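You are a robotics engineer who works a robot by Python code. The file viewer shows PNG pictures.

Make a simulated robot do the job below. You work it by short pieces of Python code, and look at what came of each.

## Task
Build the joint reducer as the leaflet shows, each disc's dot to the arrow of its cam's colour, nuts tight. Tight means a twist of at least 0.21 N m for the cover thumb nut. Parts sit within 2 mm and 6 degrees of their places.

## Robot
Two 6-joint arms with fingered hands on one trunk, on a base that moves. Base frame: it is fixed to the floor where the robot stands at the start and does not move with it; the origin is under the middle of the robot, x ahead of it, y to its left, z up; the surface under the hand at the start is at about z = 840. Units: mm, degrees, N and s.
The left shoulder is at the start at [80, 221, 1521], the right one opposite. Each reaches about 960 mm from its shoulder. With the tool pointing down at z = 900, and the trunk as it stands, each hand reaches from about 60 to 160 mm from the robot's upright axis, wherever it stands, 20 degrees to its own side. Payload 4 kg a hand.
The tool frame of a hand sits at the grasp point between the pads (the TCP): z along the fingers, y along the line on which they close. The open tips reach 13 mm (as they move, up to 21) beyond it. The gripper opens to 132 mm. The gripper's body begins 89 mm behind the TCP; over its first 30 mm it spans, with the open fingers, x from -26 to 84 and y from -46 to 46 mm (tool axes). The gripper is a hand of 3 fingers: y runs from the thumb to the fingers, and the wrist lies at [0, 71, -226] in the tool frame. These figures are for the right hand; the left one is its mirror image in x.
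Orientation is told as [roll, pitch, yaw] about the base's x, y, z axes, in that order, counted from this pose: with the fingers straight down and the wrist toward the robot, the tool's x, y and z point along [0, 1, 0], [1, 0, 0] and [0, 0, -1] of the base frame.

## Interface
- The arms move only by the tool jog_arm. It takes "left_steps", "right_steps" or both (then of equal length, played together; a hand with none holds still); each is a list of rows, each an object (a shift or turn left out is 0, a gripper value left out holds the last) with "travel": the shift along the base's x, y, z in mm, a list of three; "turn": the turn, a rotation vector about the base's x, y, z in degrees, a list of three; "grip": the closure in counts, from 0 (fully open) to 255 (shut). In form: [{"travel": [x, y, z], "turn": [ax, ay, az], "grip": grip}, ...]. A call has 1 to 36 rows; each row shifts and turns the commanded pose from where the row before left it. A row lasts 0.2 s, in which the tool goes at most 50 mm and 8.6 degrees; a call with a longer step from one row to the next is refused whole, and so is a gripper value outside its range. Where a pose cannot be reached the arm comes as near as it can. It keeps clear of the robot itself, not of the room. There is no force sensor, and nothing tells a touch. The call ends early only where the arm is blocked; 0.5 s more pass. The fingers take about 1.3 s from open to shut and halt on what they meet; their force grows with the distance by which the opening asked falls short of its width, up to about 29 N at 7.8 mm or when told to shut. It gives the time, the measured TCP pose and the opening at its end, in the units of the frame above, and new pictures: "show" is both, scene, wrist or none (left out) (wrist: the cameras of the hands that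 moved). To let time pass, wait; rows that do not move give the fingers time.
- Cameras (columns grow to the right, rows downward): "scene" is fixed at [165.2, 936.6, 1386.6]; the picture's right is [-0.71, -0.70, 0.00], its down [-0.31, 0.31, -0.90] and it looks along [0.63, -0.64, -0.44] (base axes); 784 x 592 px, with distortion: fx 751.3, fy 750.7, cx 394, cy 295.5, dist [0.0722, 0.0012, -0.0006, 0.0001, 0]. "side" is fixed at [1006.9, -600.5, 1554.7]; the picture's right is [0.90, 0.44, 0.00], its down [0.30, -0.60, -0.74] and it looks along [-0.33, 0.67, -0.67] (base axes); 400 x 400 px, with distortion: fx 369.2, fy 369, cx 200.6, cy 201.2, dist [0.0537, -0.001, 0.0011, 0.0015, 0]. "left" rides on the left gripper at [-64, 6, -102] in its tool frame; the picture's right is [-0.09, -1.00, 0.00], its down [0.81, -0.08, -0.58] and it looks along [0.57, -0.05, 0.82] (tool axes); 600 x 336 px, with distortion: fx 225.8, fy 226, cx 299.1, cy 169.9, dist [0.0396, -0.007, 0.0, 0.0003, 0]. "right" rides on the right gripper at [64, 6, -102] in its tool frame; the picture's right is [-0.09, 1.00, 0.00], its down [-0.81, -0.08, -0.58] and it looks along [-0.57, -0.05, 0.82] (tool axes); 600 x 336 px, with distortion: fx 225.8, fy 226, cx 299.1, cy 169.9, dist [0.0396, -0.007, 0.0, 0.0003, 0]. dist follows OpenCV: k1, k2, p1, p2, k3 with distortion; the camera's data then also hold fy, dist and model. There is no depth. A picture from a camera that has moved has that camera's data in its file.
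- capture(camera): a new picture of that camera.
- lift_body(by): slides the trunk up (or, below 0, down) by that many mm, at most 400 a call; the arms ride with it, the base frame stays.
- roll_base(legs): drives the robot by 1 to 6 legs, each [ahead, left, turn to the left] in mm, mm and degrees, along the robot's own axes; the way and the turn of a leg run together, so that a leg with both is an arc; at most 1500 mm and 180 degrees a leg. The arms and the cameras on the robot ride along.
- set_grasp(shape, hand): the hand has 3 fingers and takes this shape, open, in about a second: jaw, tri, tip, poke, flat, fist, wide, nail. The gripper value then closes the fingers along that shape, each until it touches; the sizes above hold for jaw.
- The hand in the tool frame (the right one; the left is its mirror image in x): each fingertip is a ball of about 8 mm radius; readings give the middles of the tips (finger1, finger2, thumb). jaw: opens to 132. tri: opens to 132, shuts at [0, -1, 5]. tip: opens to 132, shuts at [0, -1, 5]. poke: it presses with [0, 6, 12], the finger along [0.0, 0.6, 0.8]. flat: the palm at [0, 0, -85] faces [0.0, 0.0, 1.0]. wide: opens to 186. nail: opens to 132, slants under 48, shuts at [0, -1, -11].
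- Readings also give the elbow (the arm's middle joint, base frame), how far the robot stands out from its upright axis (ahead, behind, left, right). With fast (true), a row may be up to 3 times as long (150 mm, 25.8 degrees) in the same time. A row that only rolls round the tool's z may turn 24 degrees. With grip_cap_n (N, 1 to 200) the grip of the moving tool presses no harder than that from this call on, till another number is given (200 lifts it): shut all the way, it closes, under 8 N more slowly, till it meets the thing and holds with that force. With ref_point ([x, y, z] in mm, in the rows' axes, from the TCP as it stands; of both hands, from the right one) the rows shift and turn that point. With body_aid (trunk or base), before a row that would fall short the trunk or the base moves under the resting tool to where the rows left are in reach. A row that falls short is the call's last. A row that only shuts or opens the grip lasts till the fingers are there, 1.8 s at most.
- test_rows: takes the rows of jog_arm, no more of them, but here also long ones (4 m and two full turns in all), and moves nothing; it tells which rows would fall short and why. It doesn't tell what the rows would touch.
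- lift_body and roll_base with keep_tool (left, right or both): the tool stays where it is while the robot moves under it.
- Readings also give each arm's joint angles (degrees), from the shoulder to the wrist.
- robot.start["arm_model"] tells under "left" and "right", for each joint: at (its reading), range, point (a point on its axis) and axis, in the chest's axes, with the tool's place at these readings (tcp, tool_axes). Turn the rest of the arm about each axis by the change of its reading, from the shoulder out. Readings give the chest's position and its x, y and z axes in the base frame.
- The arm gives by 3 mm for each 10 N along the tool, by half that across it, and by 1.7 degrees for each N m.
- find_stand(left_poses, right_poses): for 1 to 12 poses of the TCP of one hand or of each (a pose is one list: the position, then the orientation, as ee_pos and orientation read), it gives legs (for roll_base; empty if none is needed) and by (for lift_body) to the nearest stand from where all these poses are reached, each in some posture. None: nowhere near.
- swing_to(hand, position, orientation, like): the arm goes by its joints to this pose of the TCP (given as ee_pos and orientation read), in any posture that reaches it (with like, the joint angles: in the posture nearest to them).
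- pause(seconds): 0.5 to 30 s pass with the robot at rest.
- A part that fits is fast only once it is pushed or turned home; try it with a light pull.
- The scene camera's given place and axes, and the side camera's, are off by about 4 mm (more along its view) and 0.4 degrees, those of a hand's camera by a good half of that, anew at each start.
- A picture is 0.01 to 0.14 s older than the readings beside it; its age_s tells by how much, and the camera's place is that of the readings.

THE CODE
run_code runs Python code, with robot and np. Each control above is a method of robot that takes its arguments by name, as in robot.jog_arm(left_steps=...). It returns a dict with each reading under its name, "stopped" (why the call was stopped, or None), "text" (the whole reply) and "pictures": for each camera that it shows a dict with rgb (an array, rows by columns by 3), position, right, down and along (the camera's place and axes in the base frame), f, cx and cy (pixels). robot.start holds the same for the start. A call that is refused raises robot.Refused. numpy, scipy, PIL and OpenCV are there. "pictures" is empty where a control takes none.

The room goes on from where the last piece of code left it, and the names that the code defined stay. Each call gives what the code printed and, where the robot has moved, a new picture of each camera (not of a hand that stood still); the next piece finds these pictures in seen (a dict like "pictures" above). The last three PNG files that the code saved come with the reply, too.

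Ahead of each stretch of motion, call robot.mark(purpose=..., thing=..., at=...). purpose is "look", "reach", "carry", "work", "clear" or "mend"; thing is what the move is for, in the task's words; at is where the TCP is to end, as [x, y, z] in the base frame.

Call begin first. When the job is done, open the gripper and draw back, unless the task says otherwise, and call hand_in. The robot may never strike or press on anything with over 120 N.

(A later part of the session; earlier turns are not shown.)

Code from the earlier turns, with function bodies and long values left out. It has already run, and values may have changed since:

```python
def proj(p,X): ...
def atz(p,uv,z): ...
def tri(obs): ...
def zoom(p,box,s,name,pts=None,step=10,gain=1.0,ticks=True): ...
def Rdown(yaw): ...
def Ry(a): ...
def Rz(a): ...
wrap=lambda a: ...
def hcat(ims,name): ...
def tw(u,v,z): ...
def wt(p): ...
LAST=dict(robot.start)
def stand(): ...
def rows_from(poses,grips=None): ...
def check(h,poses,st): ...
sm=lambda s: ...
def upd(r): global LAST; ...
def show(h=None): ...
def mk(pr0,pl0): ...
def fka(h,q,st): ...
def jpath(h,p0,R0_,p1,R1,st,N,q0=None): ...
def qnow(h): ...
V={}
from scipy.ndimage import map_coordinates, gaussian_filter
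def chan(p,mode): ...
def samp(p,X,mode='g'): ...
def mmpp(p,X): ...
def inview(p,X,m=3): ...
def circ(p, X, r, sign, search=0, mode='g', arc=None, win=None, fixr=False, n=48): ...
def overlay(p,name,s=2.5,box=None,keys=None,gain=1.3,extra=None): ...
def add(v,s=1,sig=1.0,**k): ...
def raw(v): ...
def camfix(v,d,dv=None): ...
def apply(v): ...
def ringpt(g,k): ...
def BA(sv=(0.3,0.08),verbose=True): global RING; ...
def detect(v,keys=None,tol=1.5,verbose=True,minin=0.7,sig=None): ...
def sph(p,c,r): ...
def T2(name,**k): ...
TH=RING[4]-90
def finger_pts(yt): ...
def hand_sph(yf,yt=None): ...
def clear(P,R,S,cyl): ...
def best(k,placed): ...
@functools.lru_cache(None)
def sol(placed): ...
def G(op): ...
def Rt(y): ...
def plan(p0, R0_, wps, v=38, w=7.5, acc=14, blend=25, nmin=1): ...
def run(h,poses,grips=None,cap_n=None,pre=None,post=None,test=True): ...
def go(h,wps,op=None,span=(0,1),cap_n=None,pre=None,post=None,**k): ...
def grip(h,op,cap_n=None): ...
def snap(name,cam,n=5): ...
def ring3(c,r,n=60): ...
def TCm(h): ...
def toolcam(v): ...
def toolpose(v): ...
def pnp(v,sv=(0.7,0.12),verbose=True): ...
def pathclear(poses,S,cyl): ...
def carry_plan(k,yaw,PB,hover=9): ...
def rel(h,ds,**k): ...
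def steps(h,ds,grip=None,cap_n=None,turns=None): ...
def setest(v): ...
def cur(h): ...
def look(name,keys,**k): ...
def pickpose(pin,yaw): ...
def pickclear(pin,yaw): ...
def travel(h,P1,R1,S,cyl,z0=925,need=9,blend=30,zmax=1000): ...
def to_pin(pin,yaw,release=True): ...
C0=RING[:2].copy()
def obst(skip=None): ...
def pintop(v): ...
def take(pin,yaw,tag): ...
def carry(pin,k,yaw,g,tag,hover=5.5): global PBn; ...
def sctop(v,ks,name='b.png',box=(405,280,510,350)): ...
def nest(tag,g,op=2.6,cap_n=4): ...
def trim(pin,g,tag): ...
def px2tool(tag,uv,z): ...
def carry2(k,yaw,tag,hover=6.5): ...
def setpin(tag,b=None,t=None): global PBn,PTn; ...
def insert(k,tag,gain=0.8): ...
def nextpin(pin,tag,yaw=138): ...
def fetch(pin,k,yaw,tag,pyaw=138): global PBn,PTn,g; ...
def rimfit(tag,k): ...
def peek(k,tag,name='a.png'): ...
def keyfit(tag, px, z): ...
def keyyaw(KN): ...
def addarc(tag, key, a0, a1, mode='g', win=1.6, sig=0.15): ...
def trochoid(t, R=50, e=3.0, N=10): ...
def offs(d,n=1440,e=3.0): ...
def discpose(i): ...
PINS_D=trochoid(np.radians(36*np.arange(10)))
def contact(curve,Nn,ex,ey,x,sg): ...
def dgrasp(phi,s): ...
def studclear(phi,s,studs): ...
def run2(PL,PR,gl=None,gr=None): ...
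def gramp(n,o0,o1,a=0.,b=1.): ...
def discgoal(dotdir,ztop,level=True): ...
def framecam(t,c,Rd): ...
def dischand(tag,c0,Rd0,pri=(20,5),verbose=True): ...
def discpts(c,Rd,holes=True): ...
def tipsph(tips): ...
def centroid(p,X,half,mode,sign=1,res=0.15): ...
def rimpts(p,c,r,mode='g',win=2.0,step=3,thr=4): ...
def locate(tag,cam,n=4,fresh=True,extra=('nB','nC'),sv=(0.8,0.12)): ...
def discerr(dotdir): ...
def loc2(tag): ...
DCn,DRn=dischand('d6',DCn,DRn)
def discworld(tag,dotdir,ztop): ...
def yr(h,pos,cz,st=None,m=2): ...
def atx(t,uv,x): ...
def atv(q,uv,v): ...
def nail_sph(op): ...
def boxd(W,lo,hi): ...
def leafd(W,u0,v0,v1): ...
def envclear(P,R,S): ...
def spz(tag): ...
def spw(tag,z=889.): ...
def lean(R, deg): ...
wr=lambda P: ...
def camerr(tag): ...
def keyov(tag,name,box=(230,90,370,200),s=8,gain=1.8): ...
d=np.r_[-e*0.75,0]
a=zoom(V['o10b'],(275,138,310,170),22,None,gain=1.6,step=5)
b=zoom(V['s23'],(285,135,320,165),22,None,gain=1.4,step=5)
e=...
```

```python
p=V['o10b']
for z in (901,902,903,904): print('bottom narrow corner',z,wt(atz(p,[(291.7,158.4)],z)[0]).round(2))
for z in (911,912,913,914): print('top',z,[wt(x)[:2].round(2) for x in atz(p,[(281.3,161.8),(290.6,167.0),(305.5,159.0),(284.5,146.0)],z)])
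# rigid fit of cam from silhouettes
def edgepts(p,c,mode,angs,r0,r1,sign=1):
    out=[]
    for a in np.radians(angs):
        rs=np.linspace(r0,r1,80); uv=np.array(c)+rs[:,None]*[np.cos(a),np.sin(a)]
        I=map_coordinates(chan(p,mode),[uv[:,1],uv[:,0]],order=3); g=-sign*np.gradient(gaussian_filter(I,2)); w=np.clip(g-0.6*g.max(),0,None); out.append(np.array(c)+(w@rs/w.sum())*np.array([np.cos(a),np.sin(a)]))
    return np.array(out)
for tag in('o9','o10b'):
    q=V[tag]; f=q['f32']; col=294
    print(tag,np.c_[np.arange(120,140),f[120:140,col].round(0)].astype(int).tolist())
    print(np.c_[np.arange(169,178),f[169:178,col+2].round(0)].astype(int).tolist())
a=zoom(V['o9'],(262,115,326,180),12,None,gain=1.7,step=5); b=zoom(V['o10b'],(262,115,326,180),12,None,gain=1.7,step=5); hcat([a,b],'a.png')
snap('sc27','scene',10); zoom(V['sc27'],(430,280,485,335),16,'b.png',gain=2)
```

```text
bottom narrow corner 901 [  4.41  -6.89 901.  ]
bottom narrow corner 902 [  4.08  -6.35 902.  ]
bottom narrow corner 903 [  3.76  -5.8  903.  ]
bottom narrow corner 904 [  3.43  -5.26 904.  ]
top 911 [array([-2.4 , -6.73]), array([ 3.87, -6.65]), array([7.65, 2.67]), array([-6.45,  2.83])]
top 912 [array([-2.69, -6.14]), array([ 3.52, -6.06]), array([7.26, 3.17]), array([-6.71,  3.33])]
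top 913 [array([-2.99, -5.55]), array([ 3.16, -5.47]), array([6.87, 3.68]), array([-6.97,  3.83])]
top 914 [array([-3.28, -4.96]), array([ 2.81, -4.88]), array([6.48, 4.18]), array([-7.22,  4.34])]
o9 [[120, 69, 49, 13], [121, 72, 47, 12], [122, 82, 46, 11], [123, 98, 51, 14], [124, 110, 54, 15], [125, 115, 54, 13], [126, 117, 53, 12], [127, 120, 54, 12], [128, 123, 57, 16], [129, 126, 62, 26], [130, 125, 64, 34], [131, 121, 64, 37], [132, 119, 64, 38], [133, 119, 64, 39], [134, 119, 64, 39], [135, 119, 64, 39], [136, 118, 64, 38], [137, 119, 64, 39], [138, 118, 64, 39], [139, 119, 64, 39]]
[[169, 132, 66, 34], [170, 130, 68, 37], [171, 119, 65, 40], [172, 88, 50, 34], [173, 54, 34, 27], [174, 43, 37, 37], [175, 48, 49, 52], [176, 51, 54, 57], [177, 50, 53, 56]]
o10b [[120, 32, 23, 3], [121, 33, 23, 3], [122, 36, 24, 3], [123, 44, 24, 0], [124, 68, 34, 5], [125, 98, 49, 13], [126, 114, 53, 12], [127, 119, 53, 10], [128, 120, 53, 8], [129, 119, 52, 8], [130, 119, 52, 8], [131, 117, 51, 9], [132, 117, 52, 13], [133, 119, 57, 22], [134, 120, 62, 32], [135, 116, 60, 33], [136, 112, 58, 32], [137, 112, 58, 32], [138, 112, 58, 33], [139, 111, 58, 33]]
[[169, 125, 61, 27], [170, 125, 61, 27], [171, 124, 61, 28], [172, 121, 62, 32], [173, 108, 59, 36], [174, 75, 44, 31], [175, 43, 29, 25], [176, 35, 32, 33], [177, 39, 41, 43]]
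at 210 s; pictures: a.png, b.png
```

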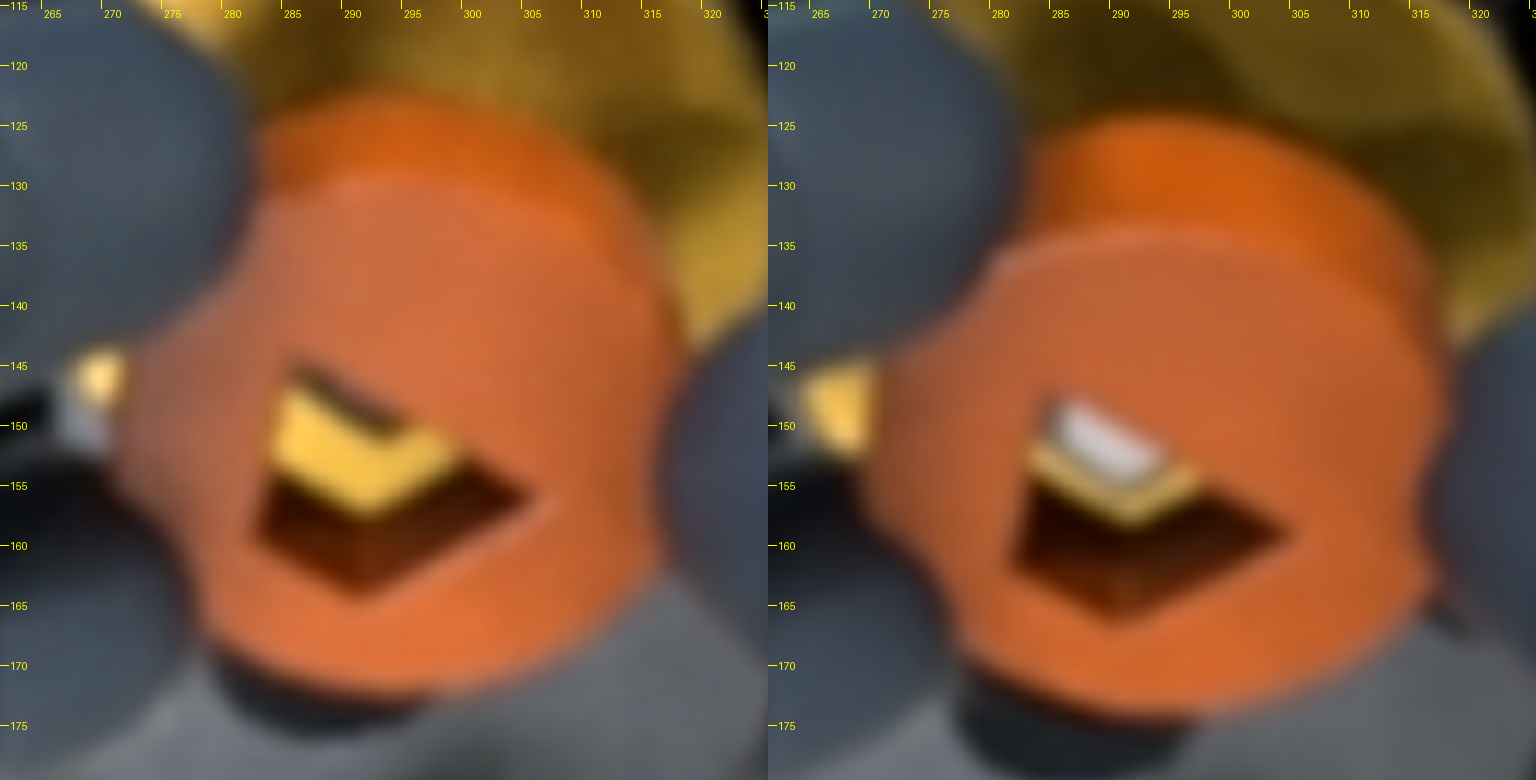

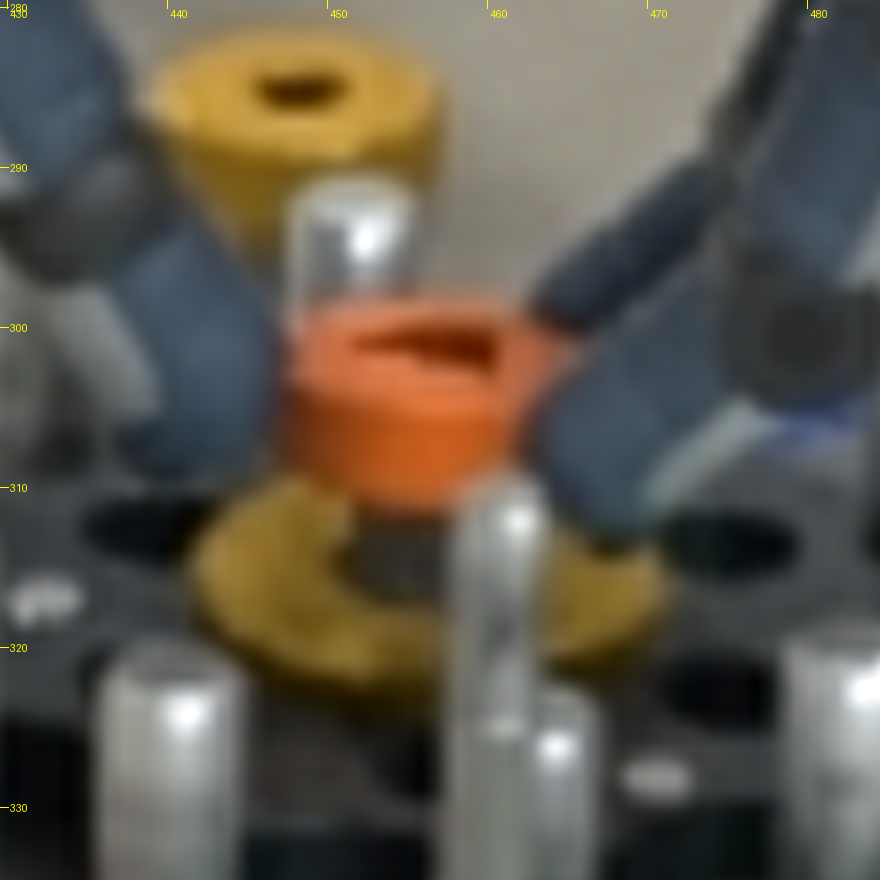

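```python
d=Rz(TH)@np.array([-0.4,1.4,0.8])
robot.mark(purpose='mend',thing='orange cam',at=[763.,204.5,915.5])
steps('left',[d]); loc2('o11'); print(wt(toolpose('o11')[0]),wt(toolpose('o10b')[0]))
KEY=np.array([[-4.7,3.25],[5.1,3.25],[2.2,-3.1],[-2.2,-3.1]])
def keyov(tag,name,box=(262,115,326,180),s=12,gain=1.7):
    p=V[tag]; pts=[tw(*(KEY[i]+(KEY[(i+1)%4]-KEY[i])*t),903.6) for i in range(4) for t in np.linspace(0,1,6)]
    return zoom(p,box,s,name,pts=proj(p,np.array(pts)),gain=gain,step=5)
hcat([keyov('o10b',None),keyov('o11',None)],'a.png')
```

```text
moved [-0.6  0.7 -2. ] asked [-0.7  1.3  0.8] at [763.2 204.9 913. ] open 19.0 
locate ['bb0', 'bb2', 'bb3', 'nB'] rim 66 inl 59 dv [-0.94  0.45  0.66  0.01  0.02  0.15] lm res 0.24
locate ['bb0', 'bb2', 'bb3', 'nB'] rim 66 inl 59 dv [-0.94  0.45  0.66  0.01  0.02  0.15] lm res 0.24
[4.07590223e-01 4.54310338e+00 9.14962509e+02] [  1.62668771   3.79278486 915.04162092]
at 211 s; pictures: scene, side, a.png
```

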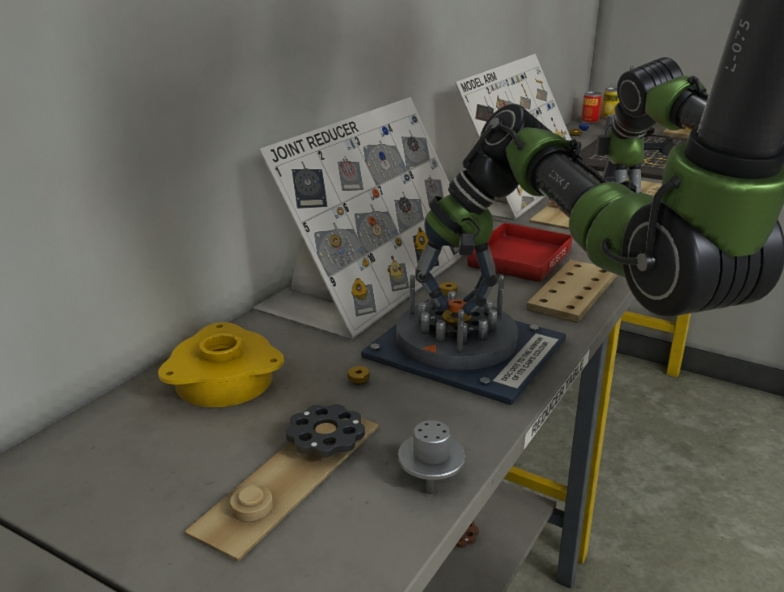

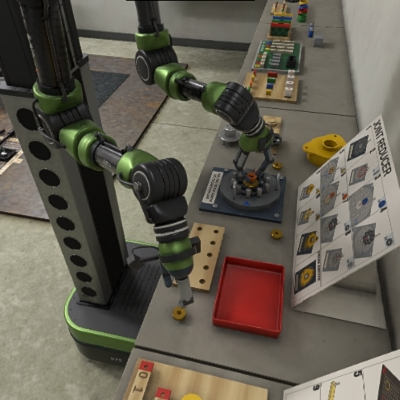

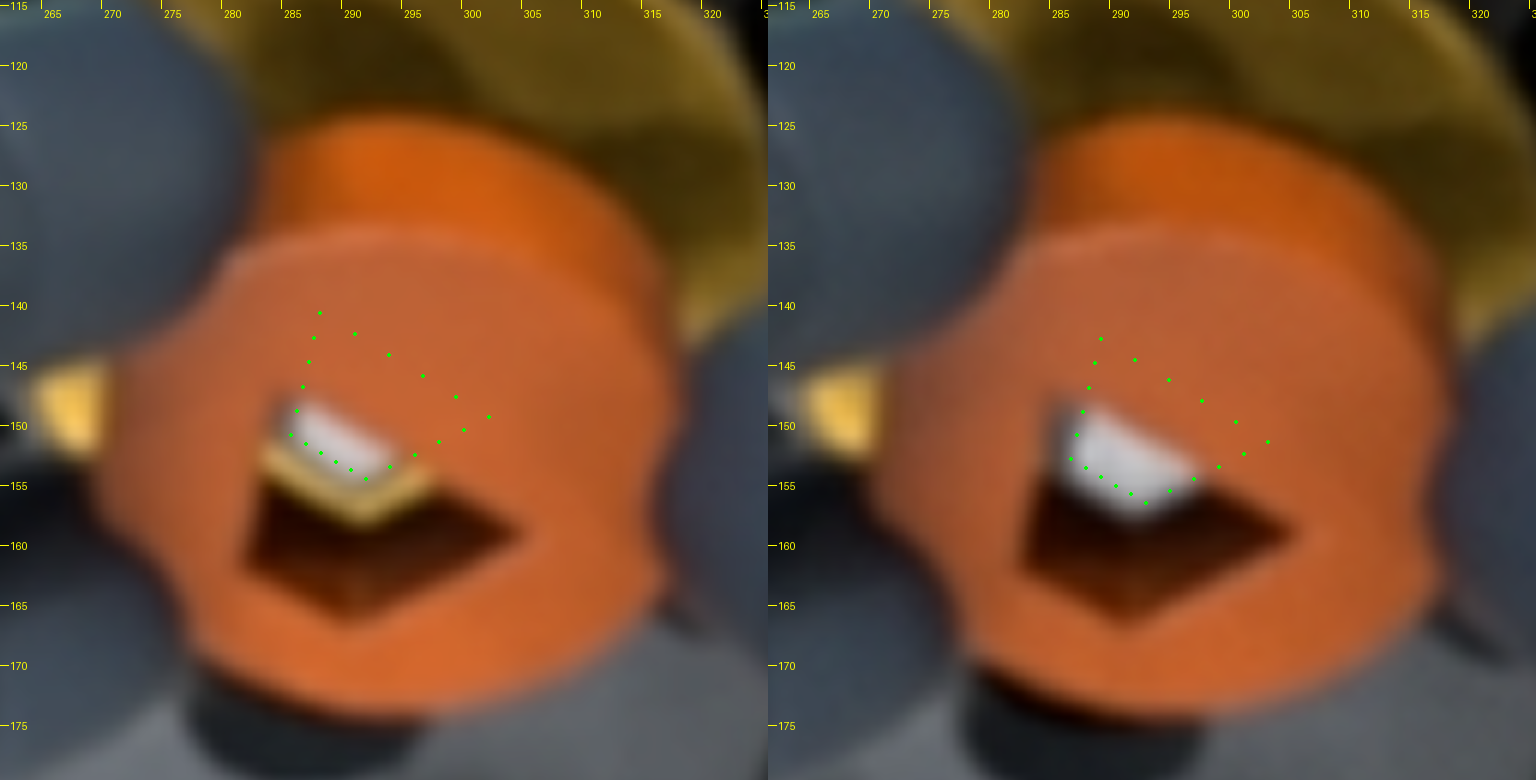

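```python
d=Rz(TH)@np.array([0.1,0.4,-2.0])
robot.mark(purpose='carry',thing='orange cam',at=[763.,205.,901.])
steps('left',[d,[0,0,-3]]); loc2('o12'); print(wt(toolpose('o12')[0]))
hcat([keyov('o11',None),keyov('o12',None)],'a.png')
```

```text
moved [ 0.5 -0.2 -4.7] asked [ 0.   0.4 -5. ] at [763.  204.4 910.3] open 19.0 
locate ['bb0', 'bb2', 'bb3', 'nB'] rim 64 inl 60 dv [-0.61 -0.9   0.01  0.   -0.01  0.05] lm res 0.36
locate ['bb0', 'bb2', 'bb3', 'nB'] rim 64 inl 60 dv [-0.61 -0.9   0.01  0.   -0.01  0.05] lm res 0.37
[7.44626363e-01 4.79491927e+00 9.10937430e+02]
at 212 s; pictures: scene, left, side, a.png
```

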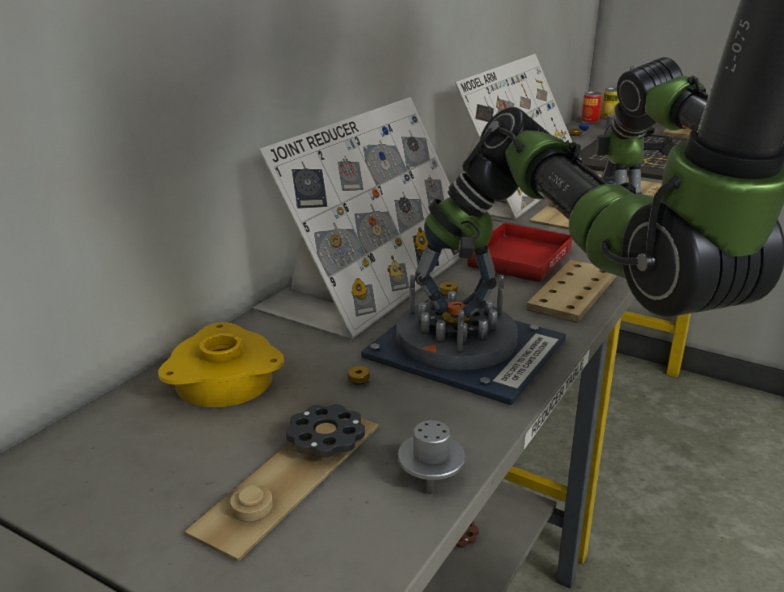

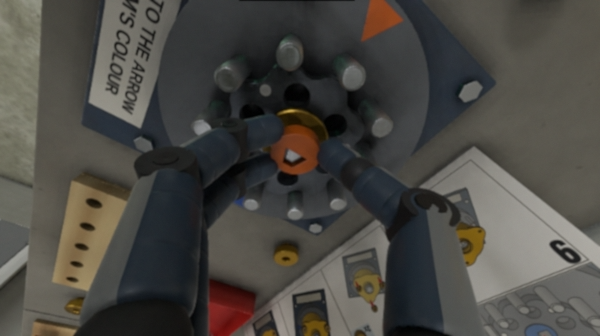

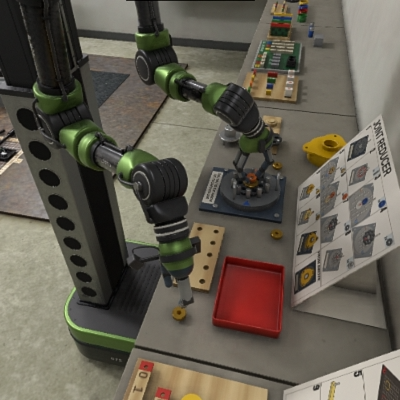

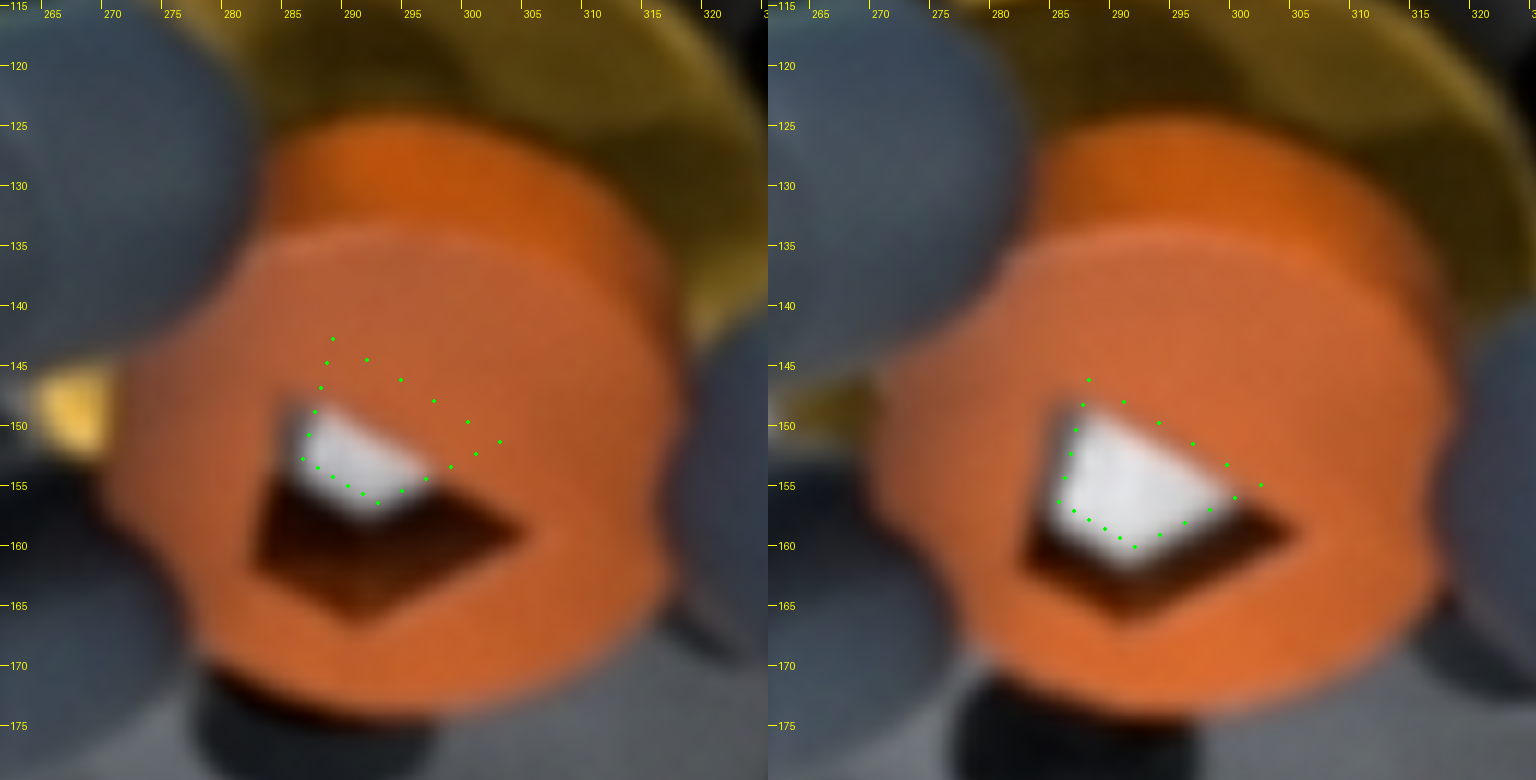

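```python
steps('left',[[0,0,-3],[0,0,-3]]); loc2('o13'); print(wt(toolpose('o13')[0]))
robot.mark(purpose='clear',thing='orange cam',at=[763.,204.5,905.])
grip('left',29); loc2('o14'); print(wt(toolpose('o14')[0]))
p=V['o14']
for z in(898,899,900):
    o=circ(p,tw(0,3.3,z),13.75,1,search=1.5,mode='o',win=1.5); print(z,wt(o[0]).round(2),o[1:])
hcat([keyov('o13',None,box=(255,105,335,180),s=10),keyov('o14',None,box=(255,105,335,180),s=10)],'a.png')
snap('sc28','scene',10); zoom(V['sc28'],(430,285,485,340),16,'b.png',gain=2,pts=proj(V['sc28'],ring3(tw(0,3.3,899),13.75,30)))
```

```text
moved [ 0.2 -0.5 -6. ] asked [ 0  0 -6] at [762.9 204.5 904.9] open 19.1 
locate ['bb0', 'bb2', 'bb3', 'nB'] rim 63 inl 56 dv [-0.63  0.83  1.71  0.17  0.07  0.25] lm res 0.64
locate ['bb0', 'bb2', 'bb3', 'nB'] rim 63 inl 56 dv [-0.64  0.81  1.73  0.17  0.07  0.25] lm res 0.66
[7.97358666e-01 5.03707462e+00 9.05114385e+02]
left opening 29.0 [[-12.0, 21.9, 6.1], [11.9, 23.5, 5.6], [0.9, -23.1, 4.8]] [763.2, 204.6, 904.7] None
locate ['bb0', 'bb3', 'nB'] rim 63 inl 53 dv [-0.79  1.05  1.6   0.13  0.04  0.18] lm res 0.18
locate ['bb0', 'bb3', 'nB'] rim 62 inl 53 dv [-0.82  1.06  1.61  0.13  0.04  0.17] lm res 0.15
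[  1.06080913   5.21956168 904.88734629]
898 [2.20e-01 1.31e+00 8.98e+02] (15.394320226003835, 0.13292706716452807, np.float64(0.4375), 25.386180877685547)
899 [3.80e-01 1.50e+00 8.99e+02] (14.806080042526572, 0.21945021670497944, np.float64(0.3958333333333333), 24.48821258544922)
900 [-6.30e-01  2.31e+00  9.00e+02] (15.18106204874326, 0.16285560732442173, np.float64(0.4583333333333333), 25.802072525024414)
at 214 s; pictures: scene, left, side, a.png, b.png
```

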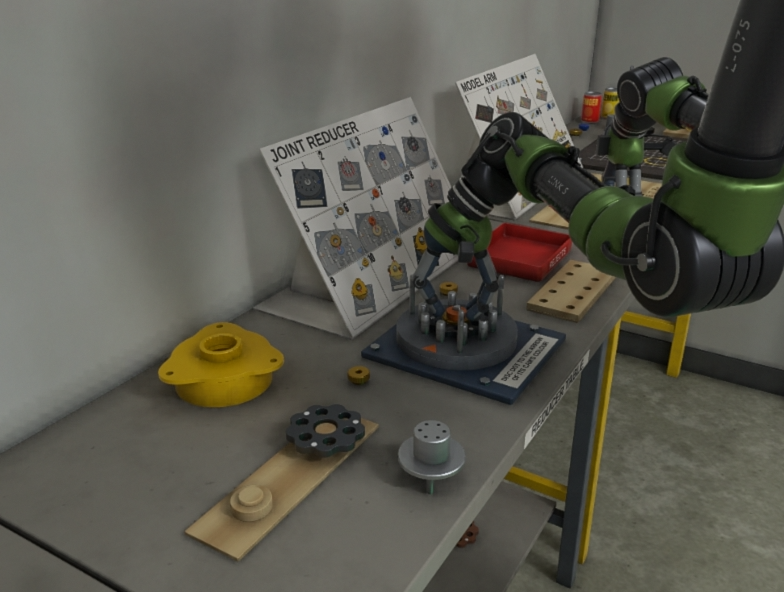

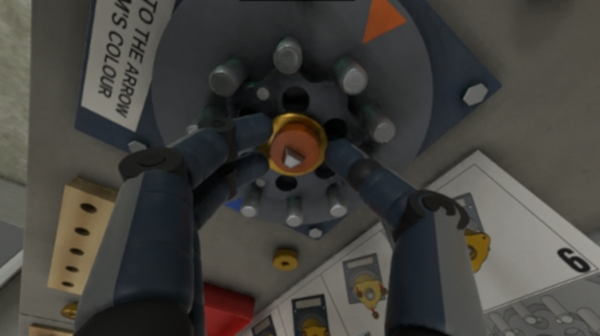

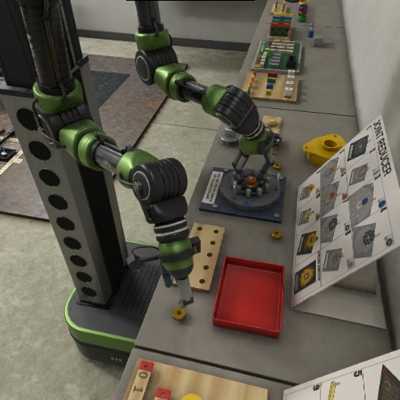

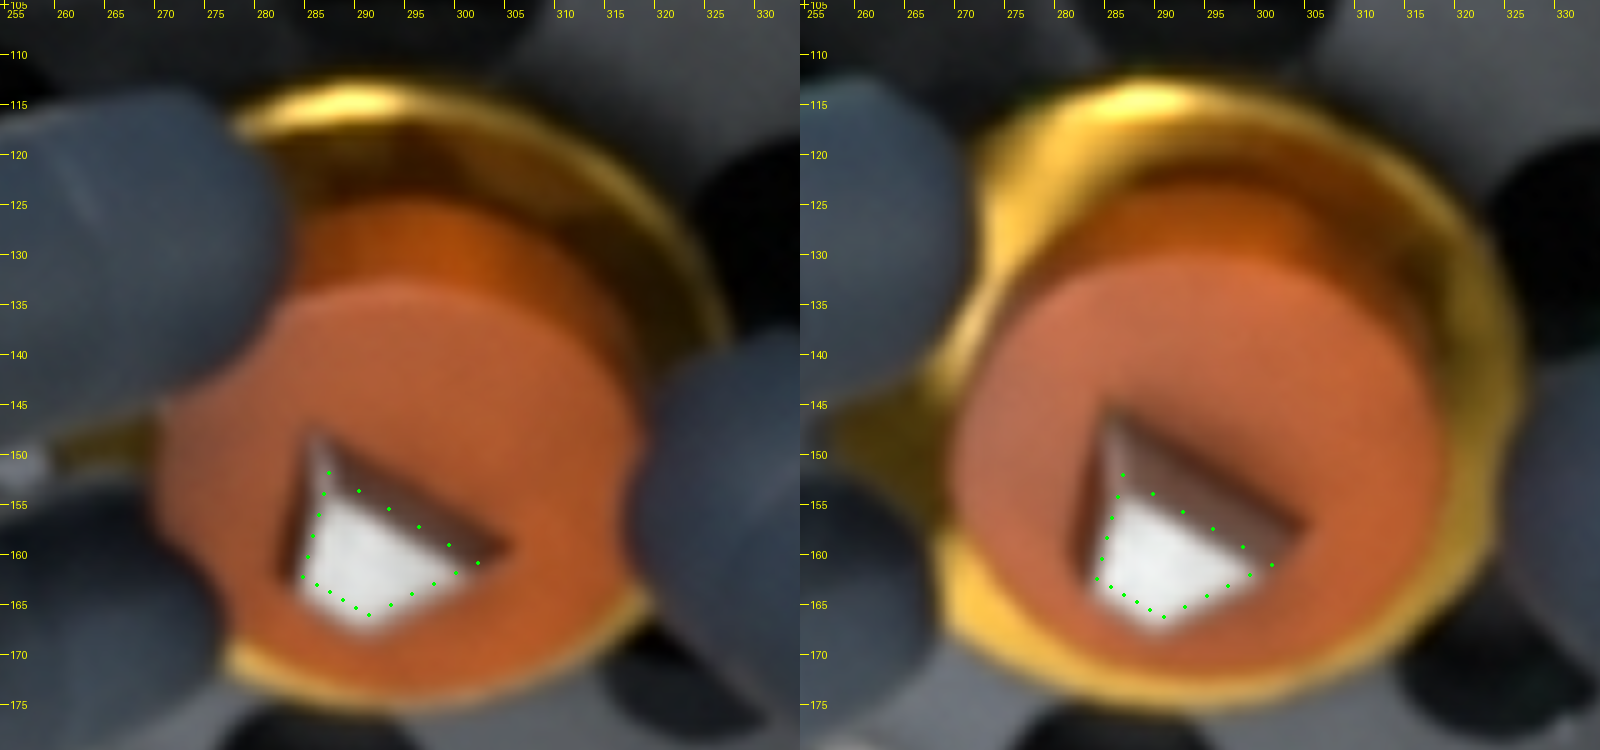

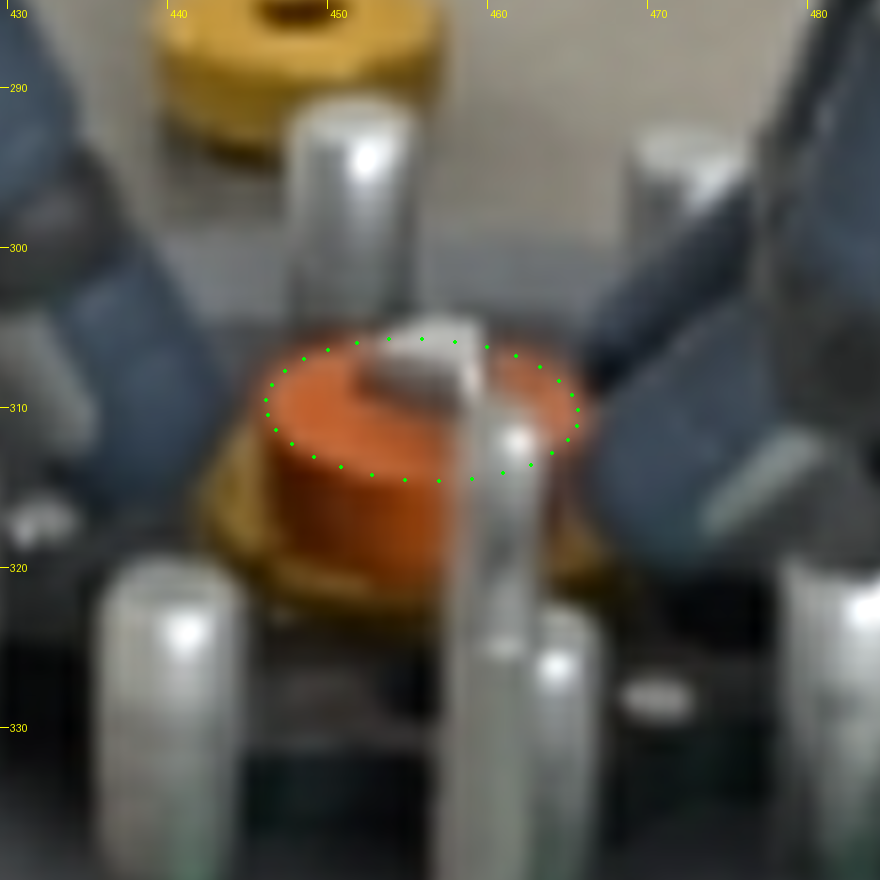

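```python
print('PINS_D',PINS_D.round(1).tolist()); print(DCn,DRn.round(2))
res=[]
for phi in range(-180,180,1):
    for s in np.arange(-12,12.1,1):
        try: d,a,y,ex,ey=dgrasp(phi,s)
        except Exception as e: continue
        res.append((phi,s,*np.round(d,1),*np.round(a,0),*np.round(y,1)))
res=np.array(res); np.set_printoptions(linewidth=160,suppress=True)
for smax in (0,3,6,8,10):
    r=res[(np.abs(res[:,1])<=smax)&(res[:,0]>=0)&(np.abs(res[:,5:8]).max(1)<45)]; r=r[np.argsort(-r[:,2:5].min(1))][:6]; print(smax); print(r)
print(discpose(0))
```

```text
PINS_D [[47.0, 0.0], [37.5, 29.4], [12.5, 47.6], [-18.5, 47.6], [-43.5, 29.4], [-53.0, 0.0], [-43.5, -29.4], [-18.5, -47.6], [12.5, -47.6], [37.5, -29.4]]
[11.94511147  0.2100883   4.50185586] [[ 0.9   0.42  0.12]
 [ 0.43 -0.91  0.01]
 [ 0.11  0.04 -0.99]]
0
[[ 79.    0.    2.3  -3.5  -3.8  -2.   -3.    2.   51.4  51.8 -54.3]
 [114.    0.    1.6  -3.3  -4.1 -11.  -11.   11.   49.9  52.3 -53.8]
 [115.    0.    2.4  -4.1  -3.2  -9.  -10.    9.   50.2  52.3 -53.9]
 [ 80.    0.    3.1  -4.5  -3.    0.   -1.    1.   51.6  51.6 -54.3]
 [ 78.    0.    1.5  -2.7  -4.7  -3.   -4.    4.   51.1  51.9 -54.2]
 [150.    0.    1.6  -4.6  -4.9 -18.  -19.   19.   48.2  52.2 -52.8]]
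3
[[ 79.   -3.   -0.7  -0.7  -0.9 -11.  -12.   -7.   51.   51.4 -54.1]
 [115.   -3.   -0.6  -1.2  -0.6 -19.  -19.    0.   49.5  51.5 -54.2]
 [114.   -3.   -1.3  -0.2  -1.4 -20.  -21.    2.   49.   51.4 -54.1]
 [ 80.   -3.    0.2  -1.5  -0.1  -9.  -10.   -9.   51.4  51.3 -54.1]
 [ 78.   -3.   -1.6   0.1  -2.  -13.  -14.   -5.   50.7  51.5 -54.2]
 [ 79.   -2.    0.4  -1.7  -2.   -8.   -9.   -4.   51.2  51.6 -54.3]]
6
[[ 45.   -6.   -0.2  -0.1   2.   -9.  -11.  -28.   52.3  50.1 -52. ]
 [151.   -5.   -0.3  -0.2   0.7  28.  -34.    1.   47.2  49.8 -53.9]
 [ 44.   -5.   -0.2  -0.3   0.4  -8.   -9.  -22.   52.2  50.4 -52.8]
 [152.   -6.   -0.5  -0.1   2.3  32.  -36.   -3.   47.5  49.4 -53.9]
 [ 80.   -4.   -0.7  -0.7   0.7 -12.  -13.  -11.   51.2  51.1 -53.9]
 [117.   -5.   -0.8  -0.9   2.9 -22.  -22.   -9.   49.7  50.8 -54. ]]
8
[[136.    8.    0.7   0.2   0.5  -1.  -21.   -5.   43.5  52.4 -52.9]
 [135.    8.    0.1   1.1   1.3  30.  -23.   -3.   43.3  52.1 -53.1]
 [  9.   -8.    0.1   0.1   0.7  -8.  -10.  -42.   52.9  49.  -48.4]
 [  8.   -7.    0.1  -0.1   1.   -7.   -9.  -39.   52.8  49.4 -49.8]
 [ 45.   -6.   -0.2  -0.1   2.   -9.  -11.  -28.   52.3  50.1 -52. ]
 [ 44.   -5.   -0.2  -0.3   0.4  -8.   -9.  -22.   52.2  50.4 -52.8]]
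10
[[133.   10.    0.5   1.    3.1   7.  -20.    6.   42.4  52.3 -53.3]
 [134.    9.    0.3   1.    3.2  15.  -21.    2.   42.8  52.3 -53.3]
 [136.    8.    0.7   0.2   0.5  -1.  -21.   -5.   43.5  52.4 -52.9]
 [135.    9.    0.9   0.1   2.3  -3.  -19.    0.   43.1  52.5 -53.1]
 [135.    8.    0.1   1.1   1.3  30.  -23.   -3.   43.3  52.1 -53.1]
 [134.   10.    1.1   0.1   3.9  -4.  -18.    5.   42.8  52.6 -53.2]]
(array([721.6857185 , 482.85637758, 865.34964162]), np.float64(-1.6939070227710706), array([35.40209976, 35.4250963 , 35.48860598]))
at 214 s; pictures: none, as the robot has not moved
```

```python
dc,da,_=discpose(0); HB=np.array([597.5,437.5,899.]); CV=np.array([922,487,897.])
for cz in (1580,1540,1499,1470):
    print(cz,'disc',yr('left',[*dc[:2],868],cz),yr('left',[*dc[:2],930],cz),'| asm 908',yr('left',[*C0,908],cz),'960',yr('left',[*C0,960],cz))
    print('     hub',yr('left',[*HB[:2],890],cz),yr('left',[*HB[:2],990],cz),'| asm 1010',yr('left',[*C0,1010],cz),'| cover',yr('left',[*CV[:2],885],cz),yr('left',[*CV[:2],990],cz))
for phi,s in((151,-5),(151.5,-5.5),(152,-5),(150,-5),(151,-4),(151,-6)):
    d,a,y,ex,ey=dgrasp(phi,s); print(phi,s,np.round(d,1),np.round(a),np.round(y,1),round(studclear(phi,s,[-90,30,150]),1))
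```

```text
1580 disc [(-180, -180), (-160, 175)] [(-180, -180), (-160, -45), (65, 175)] | asm 908 [(-180, -70), (10, 140), (155, 175)] 960 [(-180, -95), (30, 140), (160, 175)]
     hub [(-180, -175), (-160, -40), (60, 175)] [(-180, -175), (-160, -70), (90, 175)] | asm 1010 [(-180, -110), (45, 140), (160, 175)] | cover [(-170, -125), (130, 175)] [(-170, -60), (65, 175)]
1540 disc [(-180, -180), (-160, -35), (55, 175)] [(-180, -180), (-160, -60), (80, 175)] | asm 908 [(-180, -90), (30, 140), (160, 175)] 960 [(-180, -105), (45, 140), (160, 175)]
     hub [(-180, -175), (-160, -50), (75, 175)] [(-180, -175), (-160, -75), (100, 175)] | asm 1010 [(-180, -115), (55, 140), (160, 175)] | cover [(-170, -100), (105, 175)] [(-165, -35), (40, 170)]
1499 disc [(-180, -180), (-160, -55), (75, 175)] [(-180, -180), (-160, -70), (90, 175)] | asm 908 [(-180, -100), (40, 140), (160, 175)] 960 [(-180, -115), (50, 140), (160, 175)]
     hub [(-180, -175), (-160, -65), (85, 175)] [(-180, -180), (-160, -85), (110, 175)] | asm 1010 [(-180, -125), (65, 135), (160, 175)] | cover [(-170, -75), (80, 175)] [(-165, -60), (65, 170)]
1470 disc [(-180, -180), (-160, -60), (80, 175)] [(-180, -180), (-160, -75), (95, 175)] | asm 908 [(-180, -110), (45, 140), (160, 175)] 960 [(-180, -120), (60, 140), (160, 175)]
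     hub [(-180, -175), (-160, -70), (95, 175)] [(-180, -180), (-160, -90), (115, 175)] | asm 1010 [(-180, -130), (70, 135), (160, 175)] | cover [(-170, -60), (65, 175)] [(-165, -70), (75, 170)]
151 -5 [-0.3 -0.2  0.7] [ 28. -34.   1.] [ 47.2  49.8 -53.9] 7.4
151.5 -5.5 [-0.4 -0.2  1.5] [ 31. -35.  -1.] [ 47.4  49.7 -53.9] 7.3
152 -5 [ 0.5 -1.1  1.5] [-12. -32.  -0.] [ 47.3  50.1 -54. ] 7.8
150 -5 [-1.3  0.7 -0.1] [ 41. -36.   3.] [ 47.7  49.6 -53.7] 6.5
151 -4 [ 0.7 -1.3 -0.3] [-15. -30.   5.] [ 47.2  50.5 -53.8] 7.8
151 -6 [-1.5  0.8  1.5] [ 40. -38.  -1.] [ 48.   49.2 -53.9] 6.4
at 214 s; pictures: none, as the robot has not moved
```

```python
robot.mark(purpose='clear',thing='orange cam',at=[763.,204.5,950.])
upd(robot.lift_body(by=45))
PHI,SS=151.,-5.
d,a,y,ex,ey=dgrasp(PHI,SS); yc=((y[0]+y[1])/2+y[2])/2+0.4
DC2=np.array([-SS,-yc,2.2]); print(DC2)
Rg=Rdown(da+120+PHI); print(wrap(da+120+PHI-TH))
Pg=dc-Rg@DC2; Ph=Pg+[0,0,27]
Pl,Rl=cur('left')
PL=plan(Pl,Rl,[(np.r_[Pl[:2],966],Rl),(tw(12,170,962),Rt(-122)),(Ph+[0,0,25],Rg),(Ph,Rg)],blend=30,v=38)
gr=gramp(len(PL),29,98,0.25,0.9)
print(len(PL),check('left',PL,stand()),pathclear(PL,hand_sph(35),obst()).round(0)[:24])
robot.mark(purpose='reach',thing='second disc',at=[float(x) for x in Pg])
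run('left',PL,gr,cap_n=24)
look('e1',['d00','d01','d02','nC','u0','u1','u2','u3','u4','u5','c0','c1','c2'],cam='left',tol=4)
P_,R_=toolpose('e1'); c,Rd=dischand('e1',R_.T@(dc-P_),R_.T@Rz(da+120),pri=(0.3,0.7)); print('want',DC2[:2],'dot dir want',np.degrees(np.arctan2(*(Rg.T@Rz(da+120))[[1,0],0])))
zoom(V['e1'],(130,20,470,260),4,'a.png',pts=proj(toolcam('e1'),discpts(c,Rd)),gain=1.6,step=50)
```

```text
[5.         2.26334961 2.2       ]
-104.0904886765345
12 ............ [33. 34. 35. 36. 41. 46. 47. 43. 35. 28. 25. 20. 17. 17. 18. 21. 27. 31. 38. 43. 50. 56. 64. 71.]
left at [717.5 485.6 896.9] err [0.79 0.42 2.35] rot [-0.2  -0.3   0.09] open 98.7 chest 1543.5 t 218.2
e1 d00:3.3 d01:3.3 d02:3.3 c0:4.2 c1:4.1 c2:4.2
pnp e1 6 dv [-1.17 -1.84 -0.4  -0.02  0.07  0.09] rms px 0.13
dots 3 centre [ 3.93  2.04 32.1 ] tilt [0.11 0.26] dot dir -118.94 sd [0.09 0.05 0.18 0.27 0.18 0.1 ]
want [5.         2.26334961] dot dir want -119.00000000000003
at 218 s; pictures: scene, right, left, side, a.png
```

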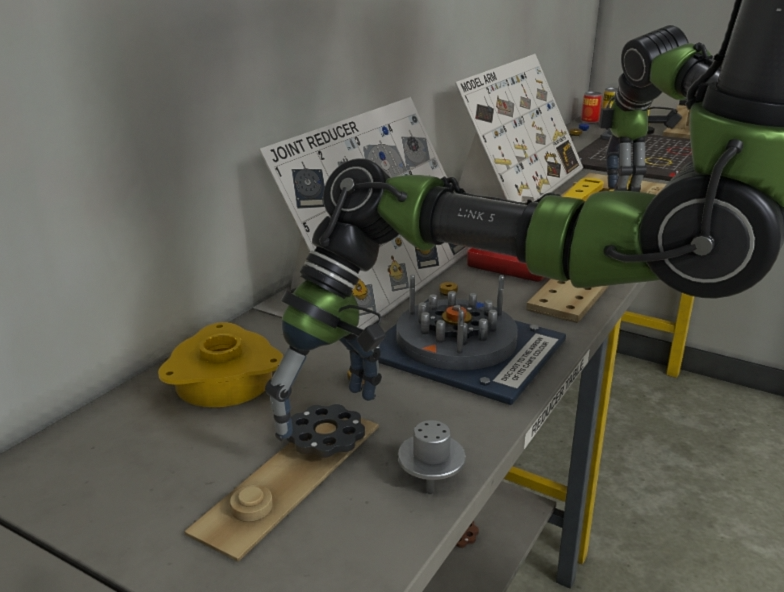

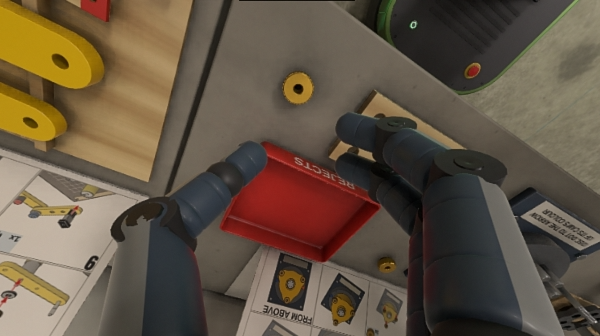

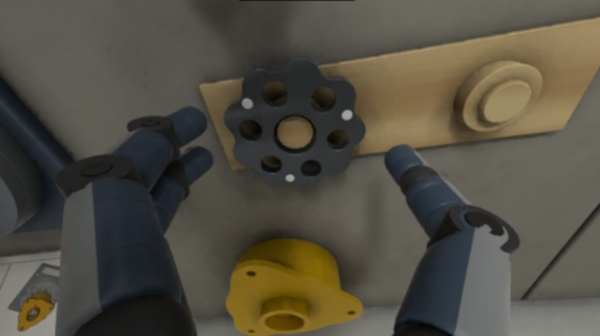

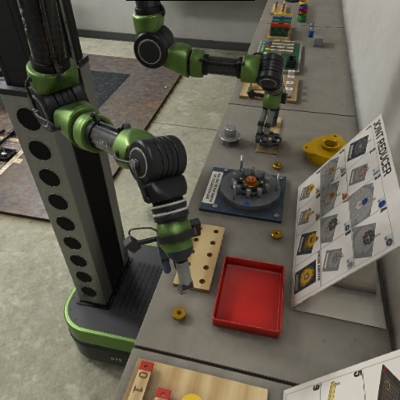

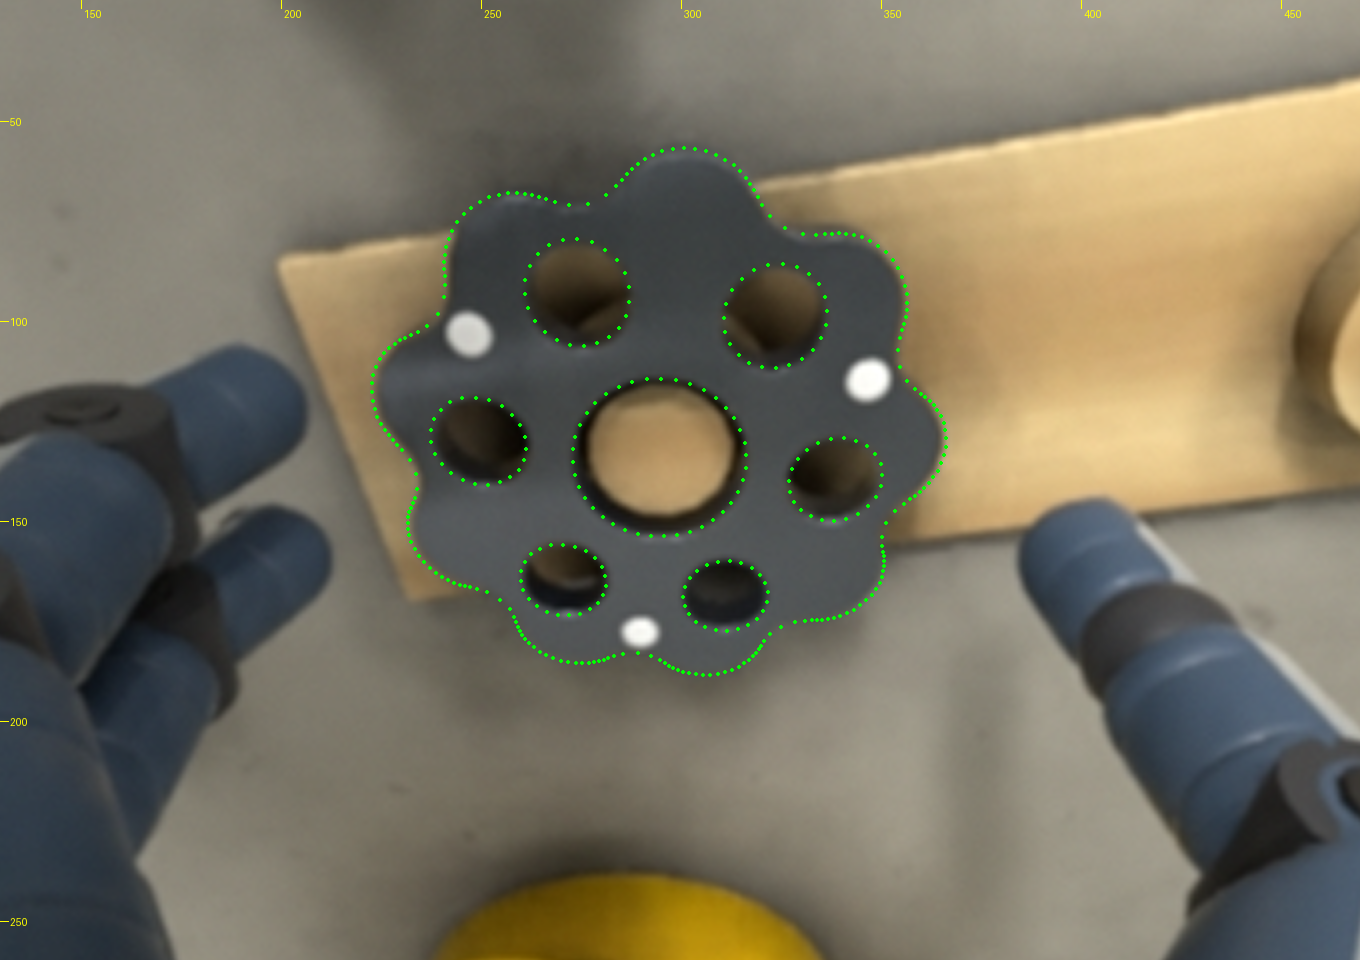

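```python
d=R_@(c-DC2); d[:2]*=0.9; print(d)
steps('left',[d*[.6,.6,.3],d*[.4,.4,.42],d*[0,0,.28]])
snap('e2','left'); c2,Rd2=dischand('e2',DC2,Rd,pri=(0.5,2))
if np.abs(c2-DC2).max()<1.3:
    upd(robot.jog_arm(left_steps=[{'grip':255}],grip_cap_n=22)); show('left')
    snap('e3','left'); c3,Rd3=dischand('e3',c2,Rd2,pri=(3,2))
    zoom(V['e3'],(130,40,470,260),4,'a.png',pts=proj(toolcam('e3'),discpts(c3,Rd3)),gain=1.6,step=50)
```

```text
[ -0.89629515   0.06713907 -29.89989054]
moved [ -0.8  -1.1 -31.8] asked [ -0.9   0.1 -29.9] at [716.9 484.  865.7] open 98.7 
dots 3 centre [4.83 1.03 0.44] tilt [-0.01  0.08] dot dir -118.85 sd [0.08 0.04 0.12 0.3  0.15 0.12]
at 219 s; pictures: scene, left, side
```

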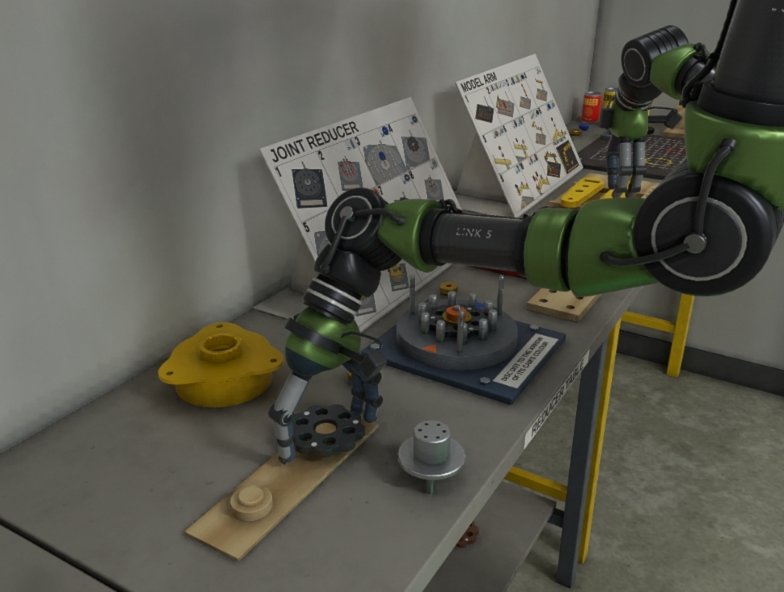

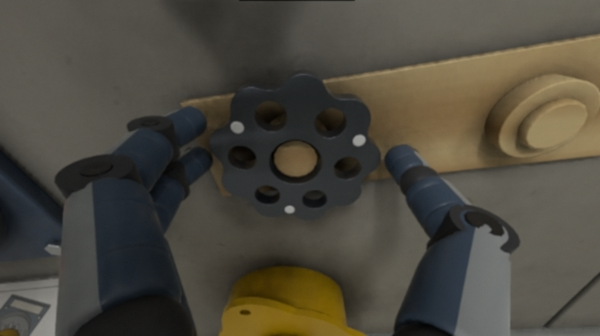

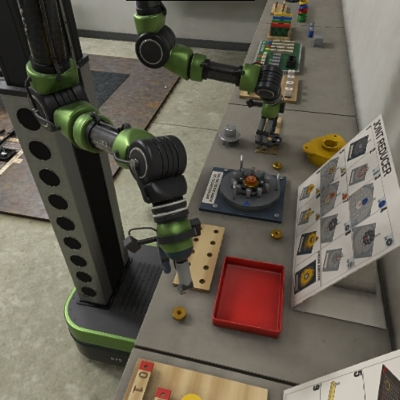

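```python
P_,R_=toolpose('e2'); d=R_@np.array([0,-0.8,-1.7])
upd(robot.jog_arm(left_steps=[{'travel':list(map(float,d))},{'grip':255}],grip_cap_n=22)); show('left')
snap('e3','left'); c3,Rd3=dischand('e3',DC2,Rd2,pri=(3,2))
zoom(V['e3'],(130,40,470,260),4,'a.png',pts=proj(toolcam('e3'),discpts(c3,Rd3)),gain=1.6,step=50)
```

```text
left [717.6, 486.4, 866.3] [0.0, -0.2, -90.7] open 80.2 [[-12.3, 50.6, 5.4], [11.8, 48.7, 5.0], [0.3, -48.0, 4.1]] [-0.3, -1.6, 0.0, 85.6, -39.7, -76.4, -96.9]
t 221.1 stop None base [336.0, 94.4, 13.6] chest [337.5, 97.6, 1543.5]
dots 3 centre [4.8  2.75 1.13] tilt [-0.06  0.11] dot dir -119.27 sd [0.08 0.05 0.13 0.39 0.15 0.15]
at 221 s; pictures: scene, left, side, a.png
```

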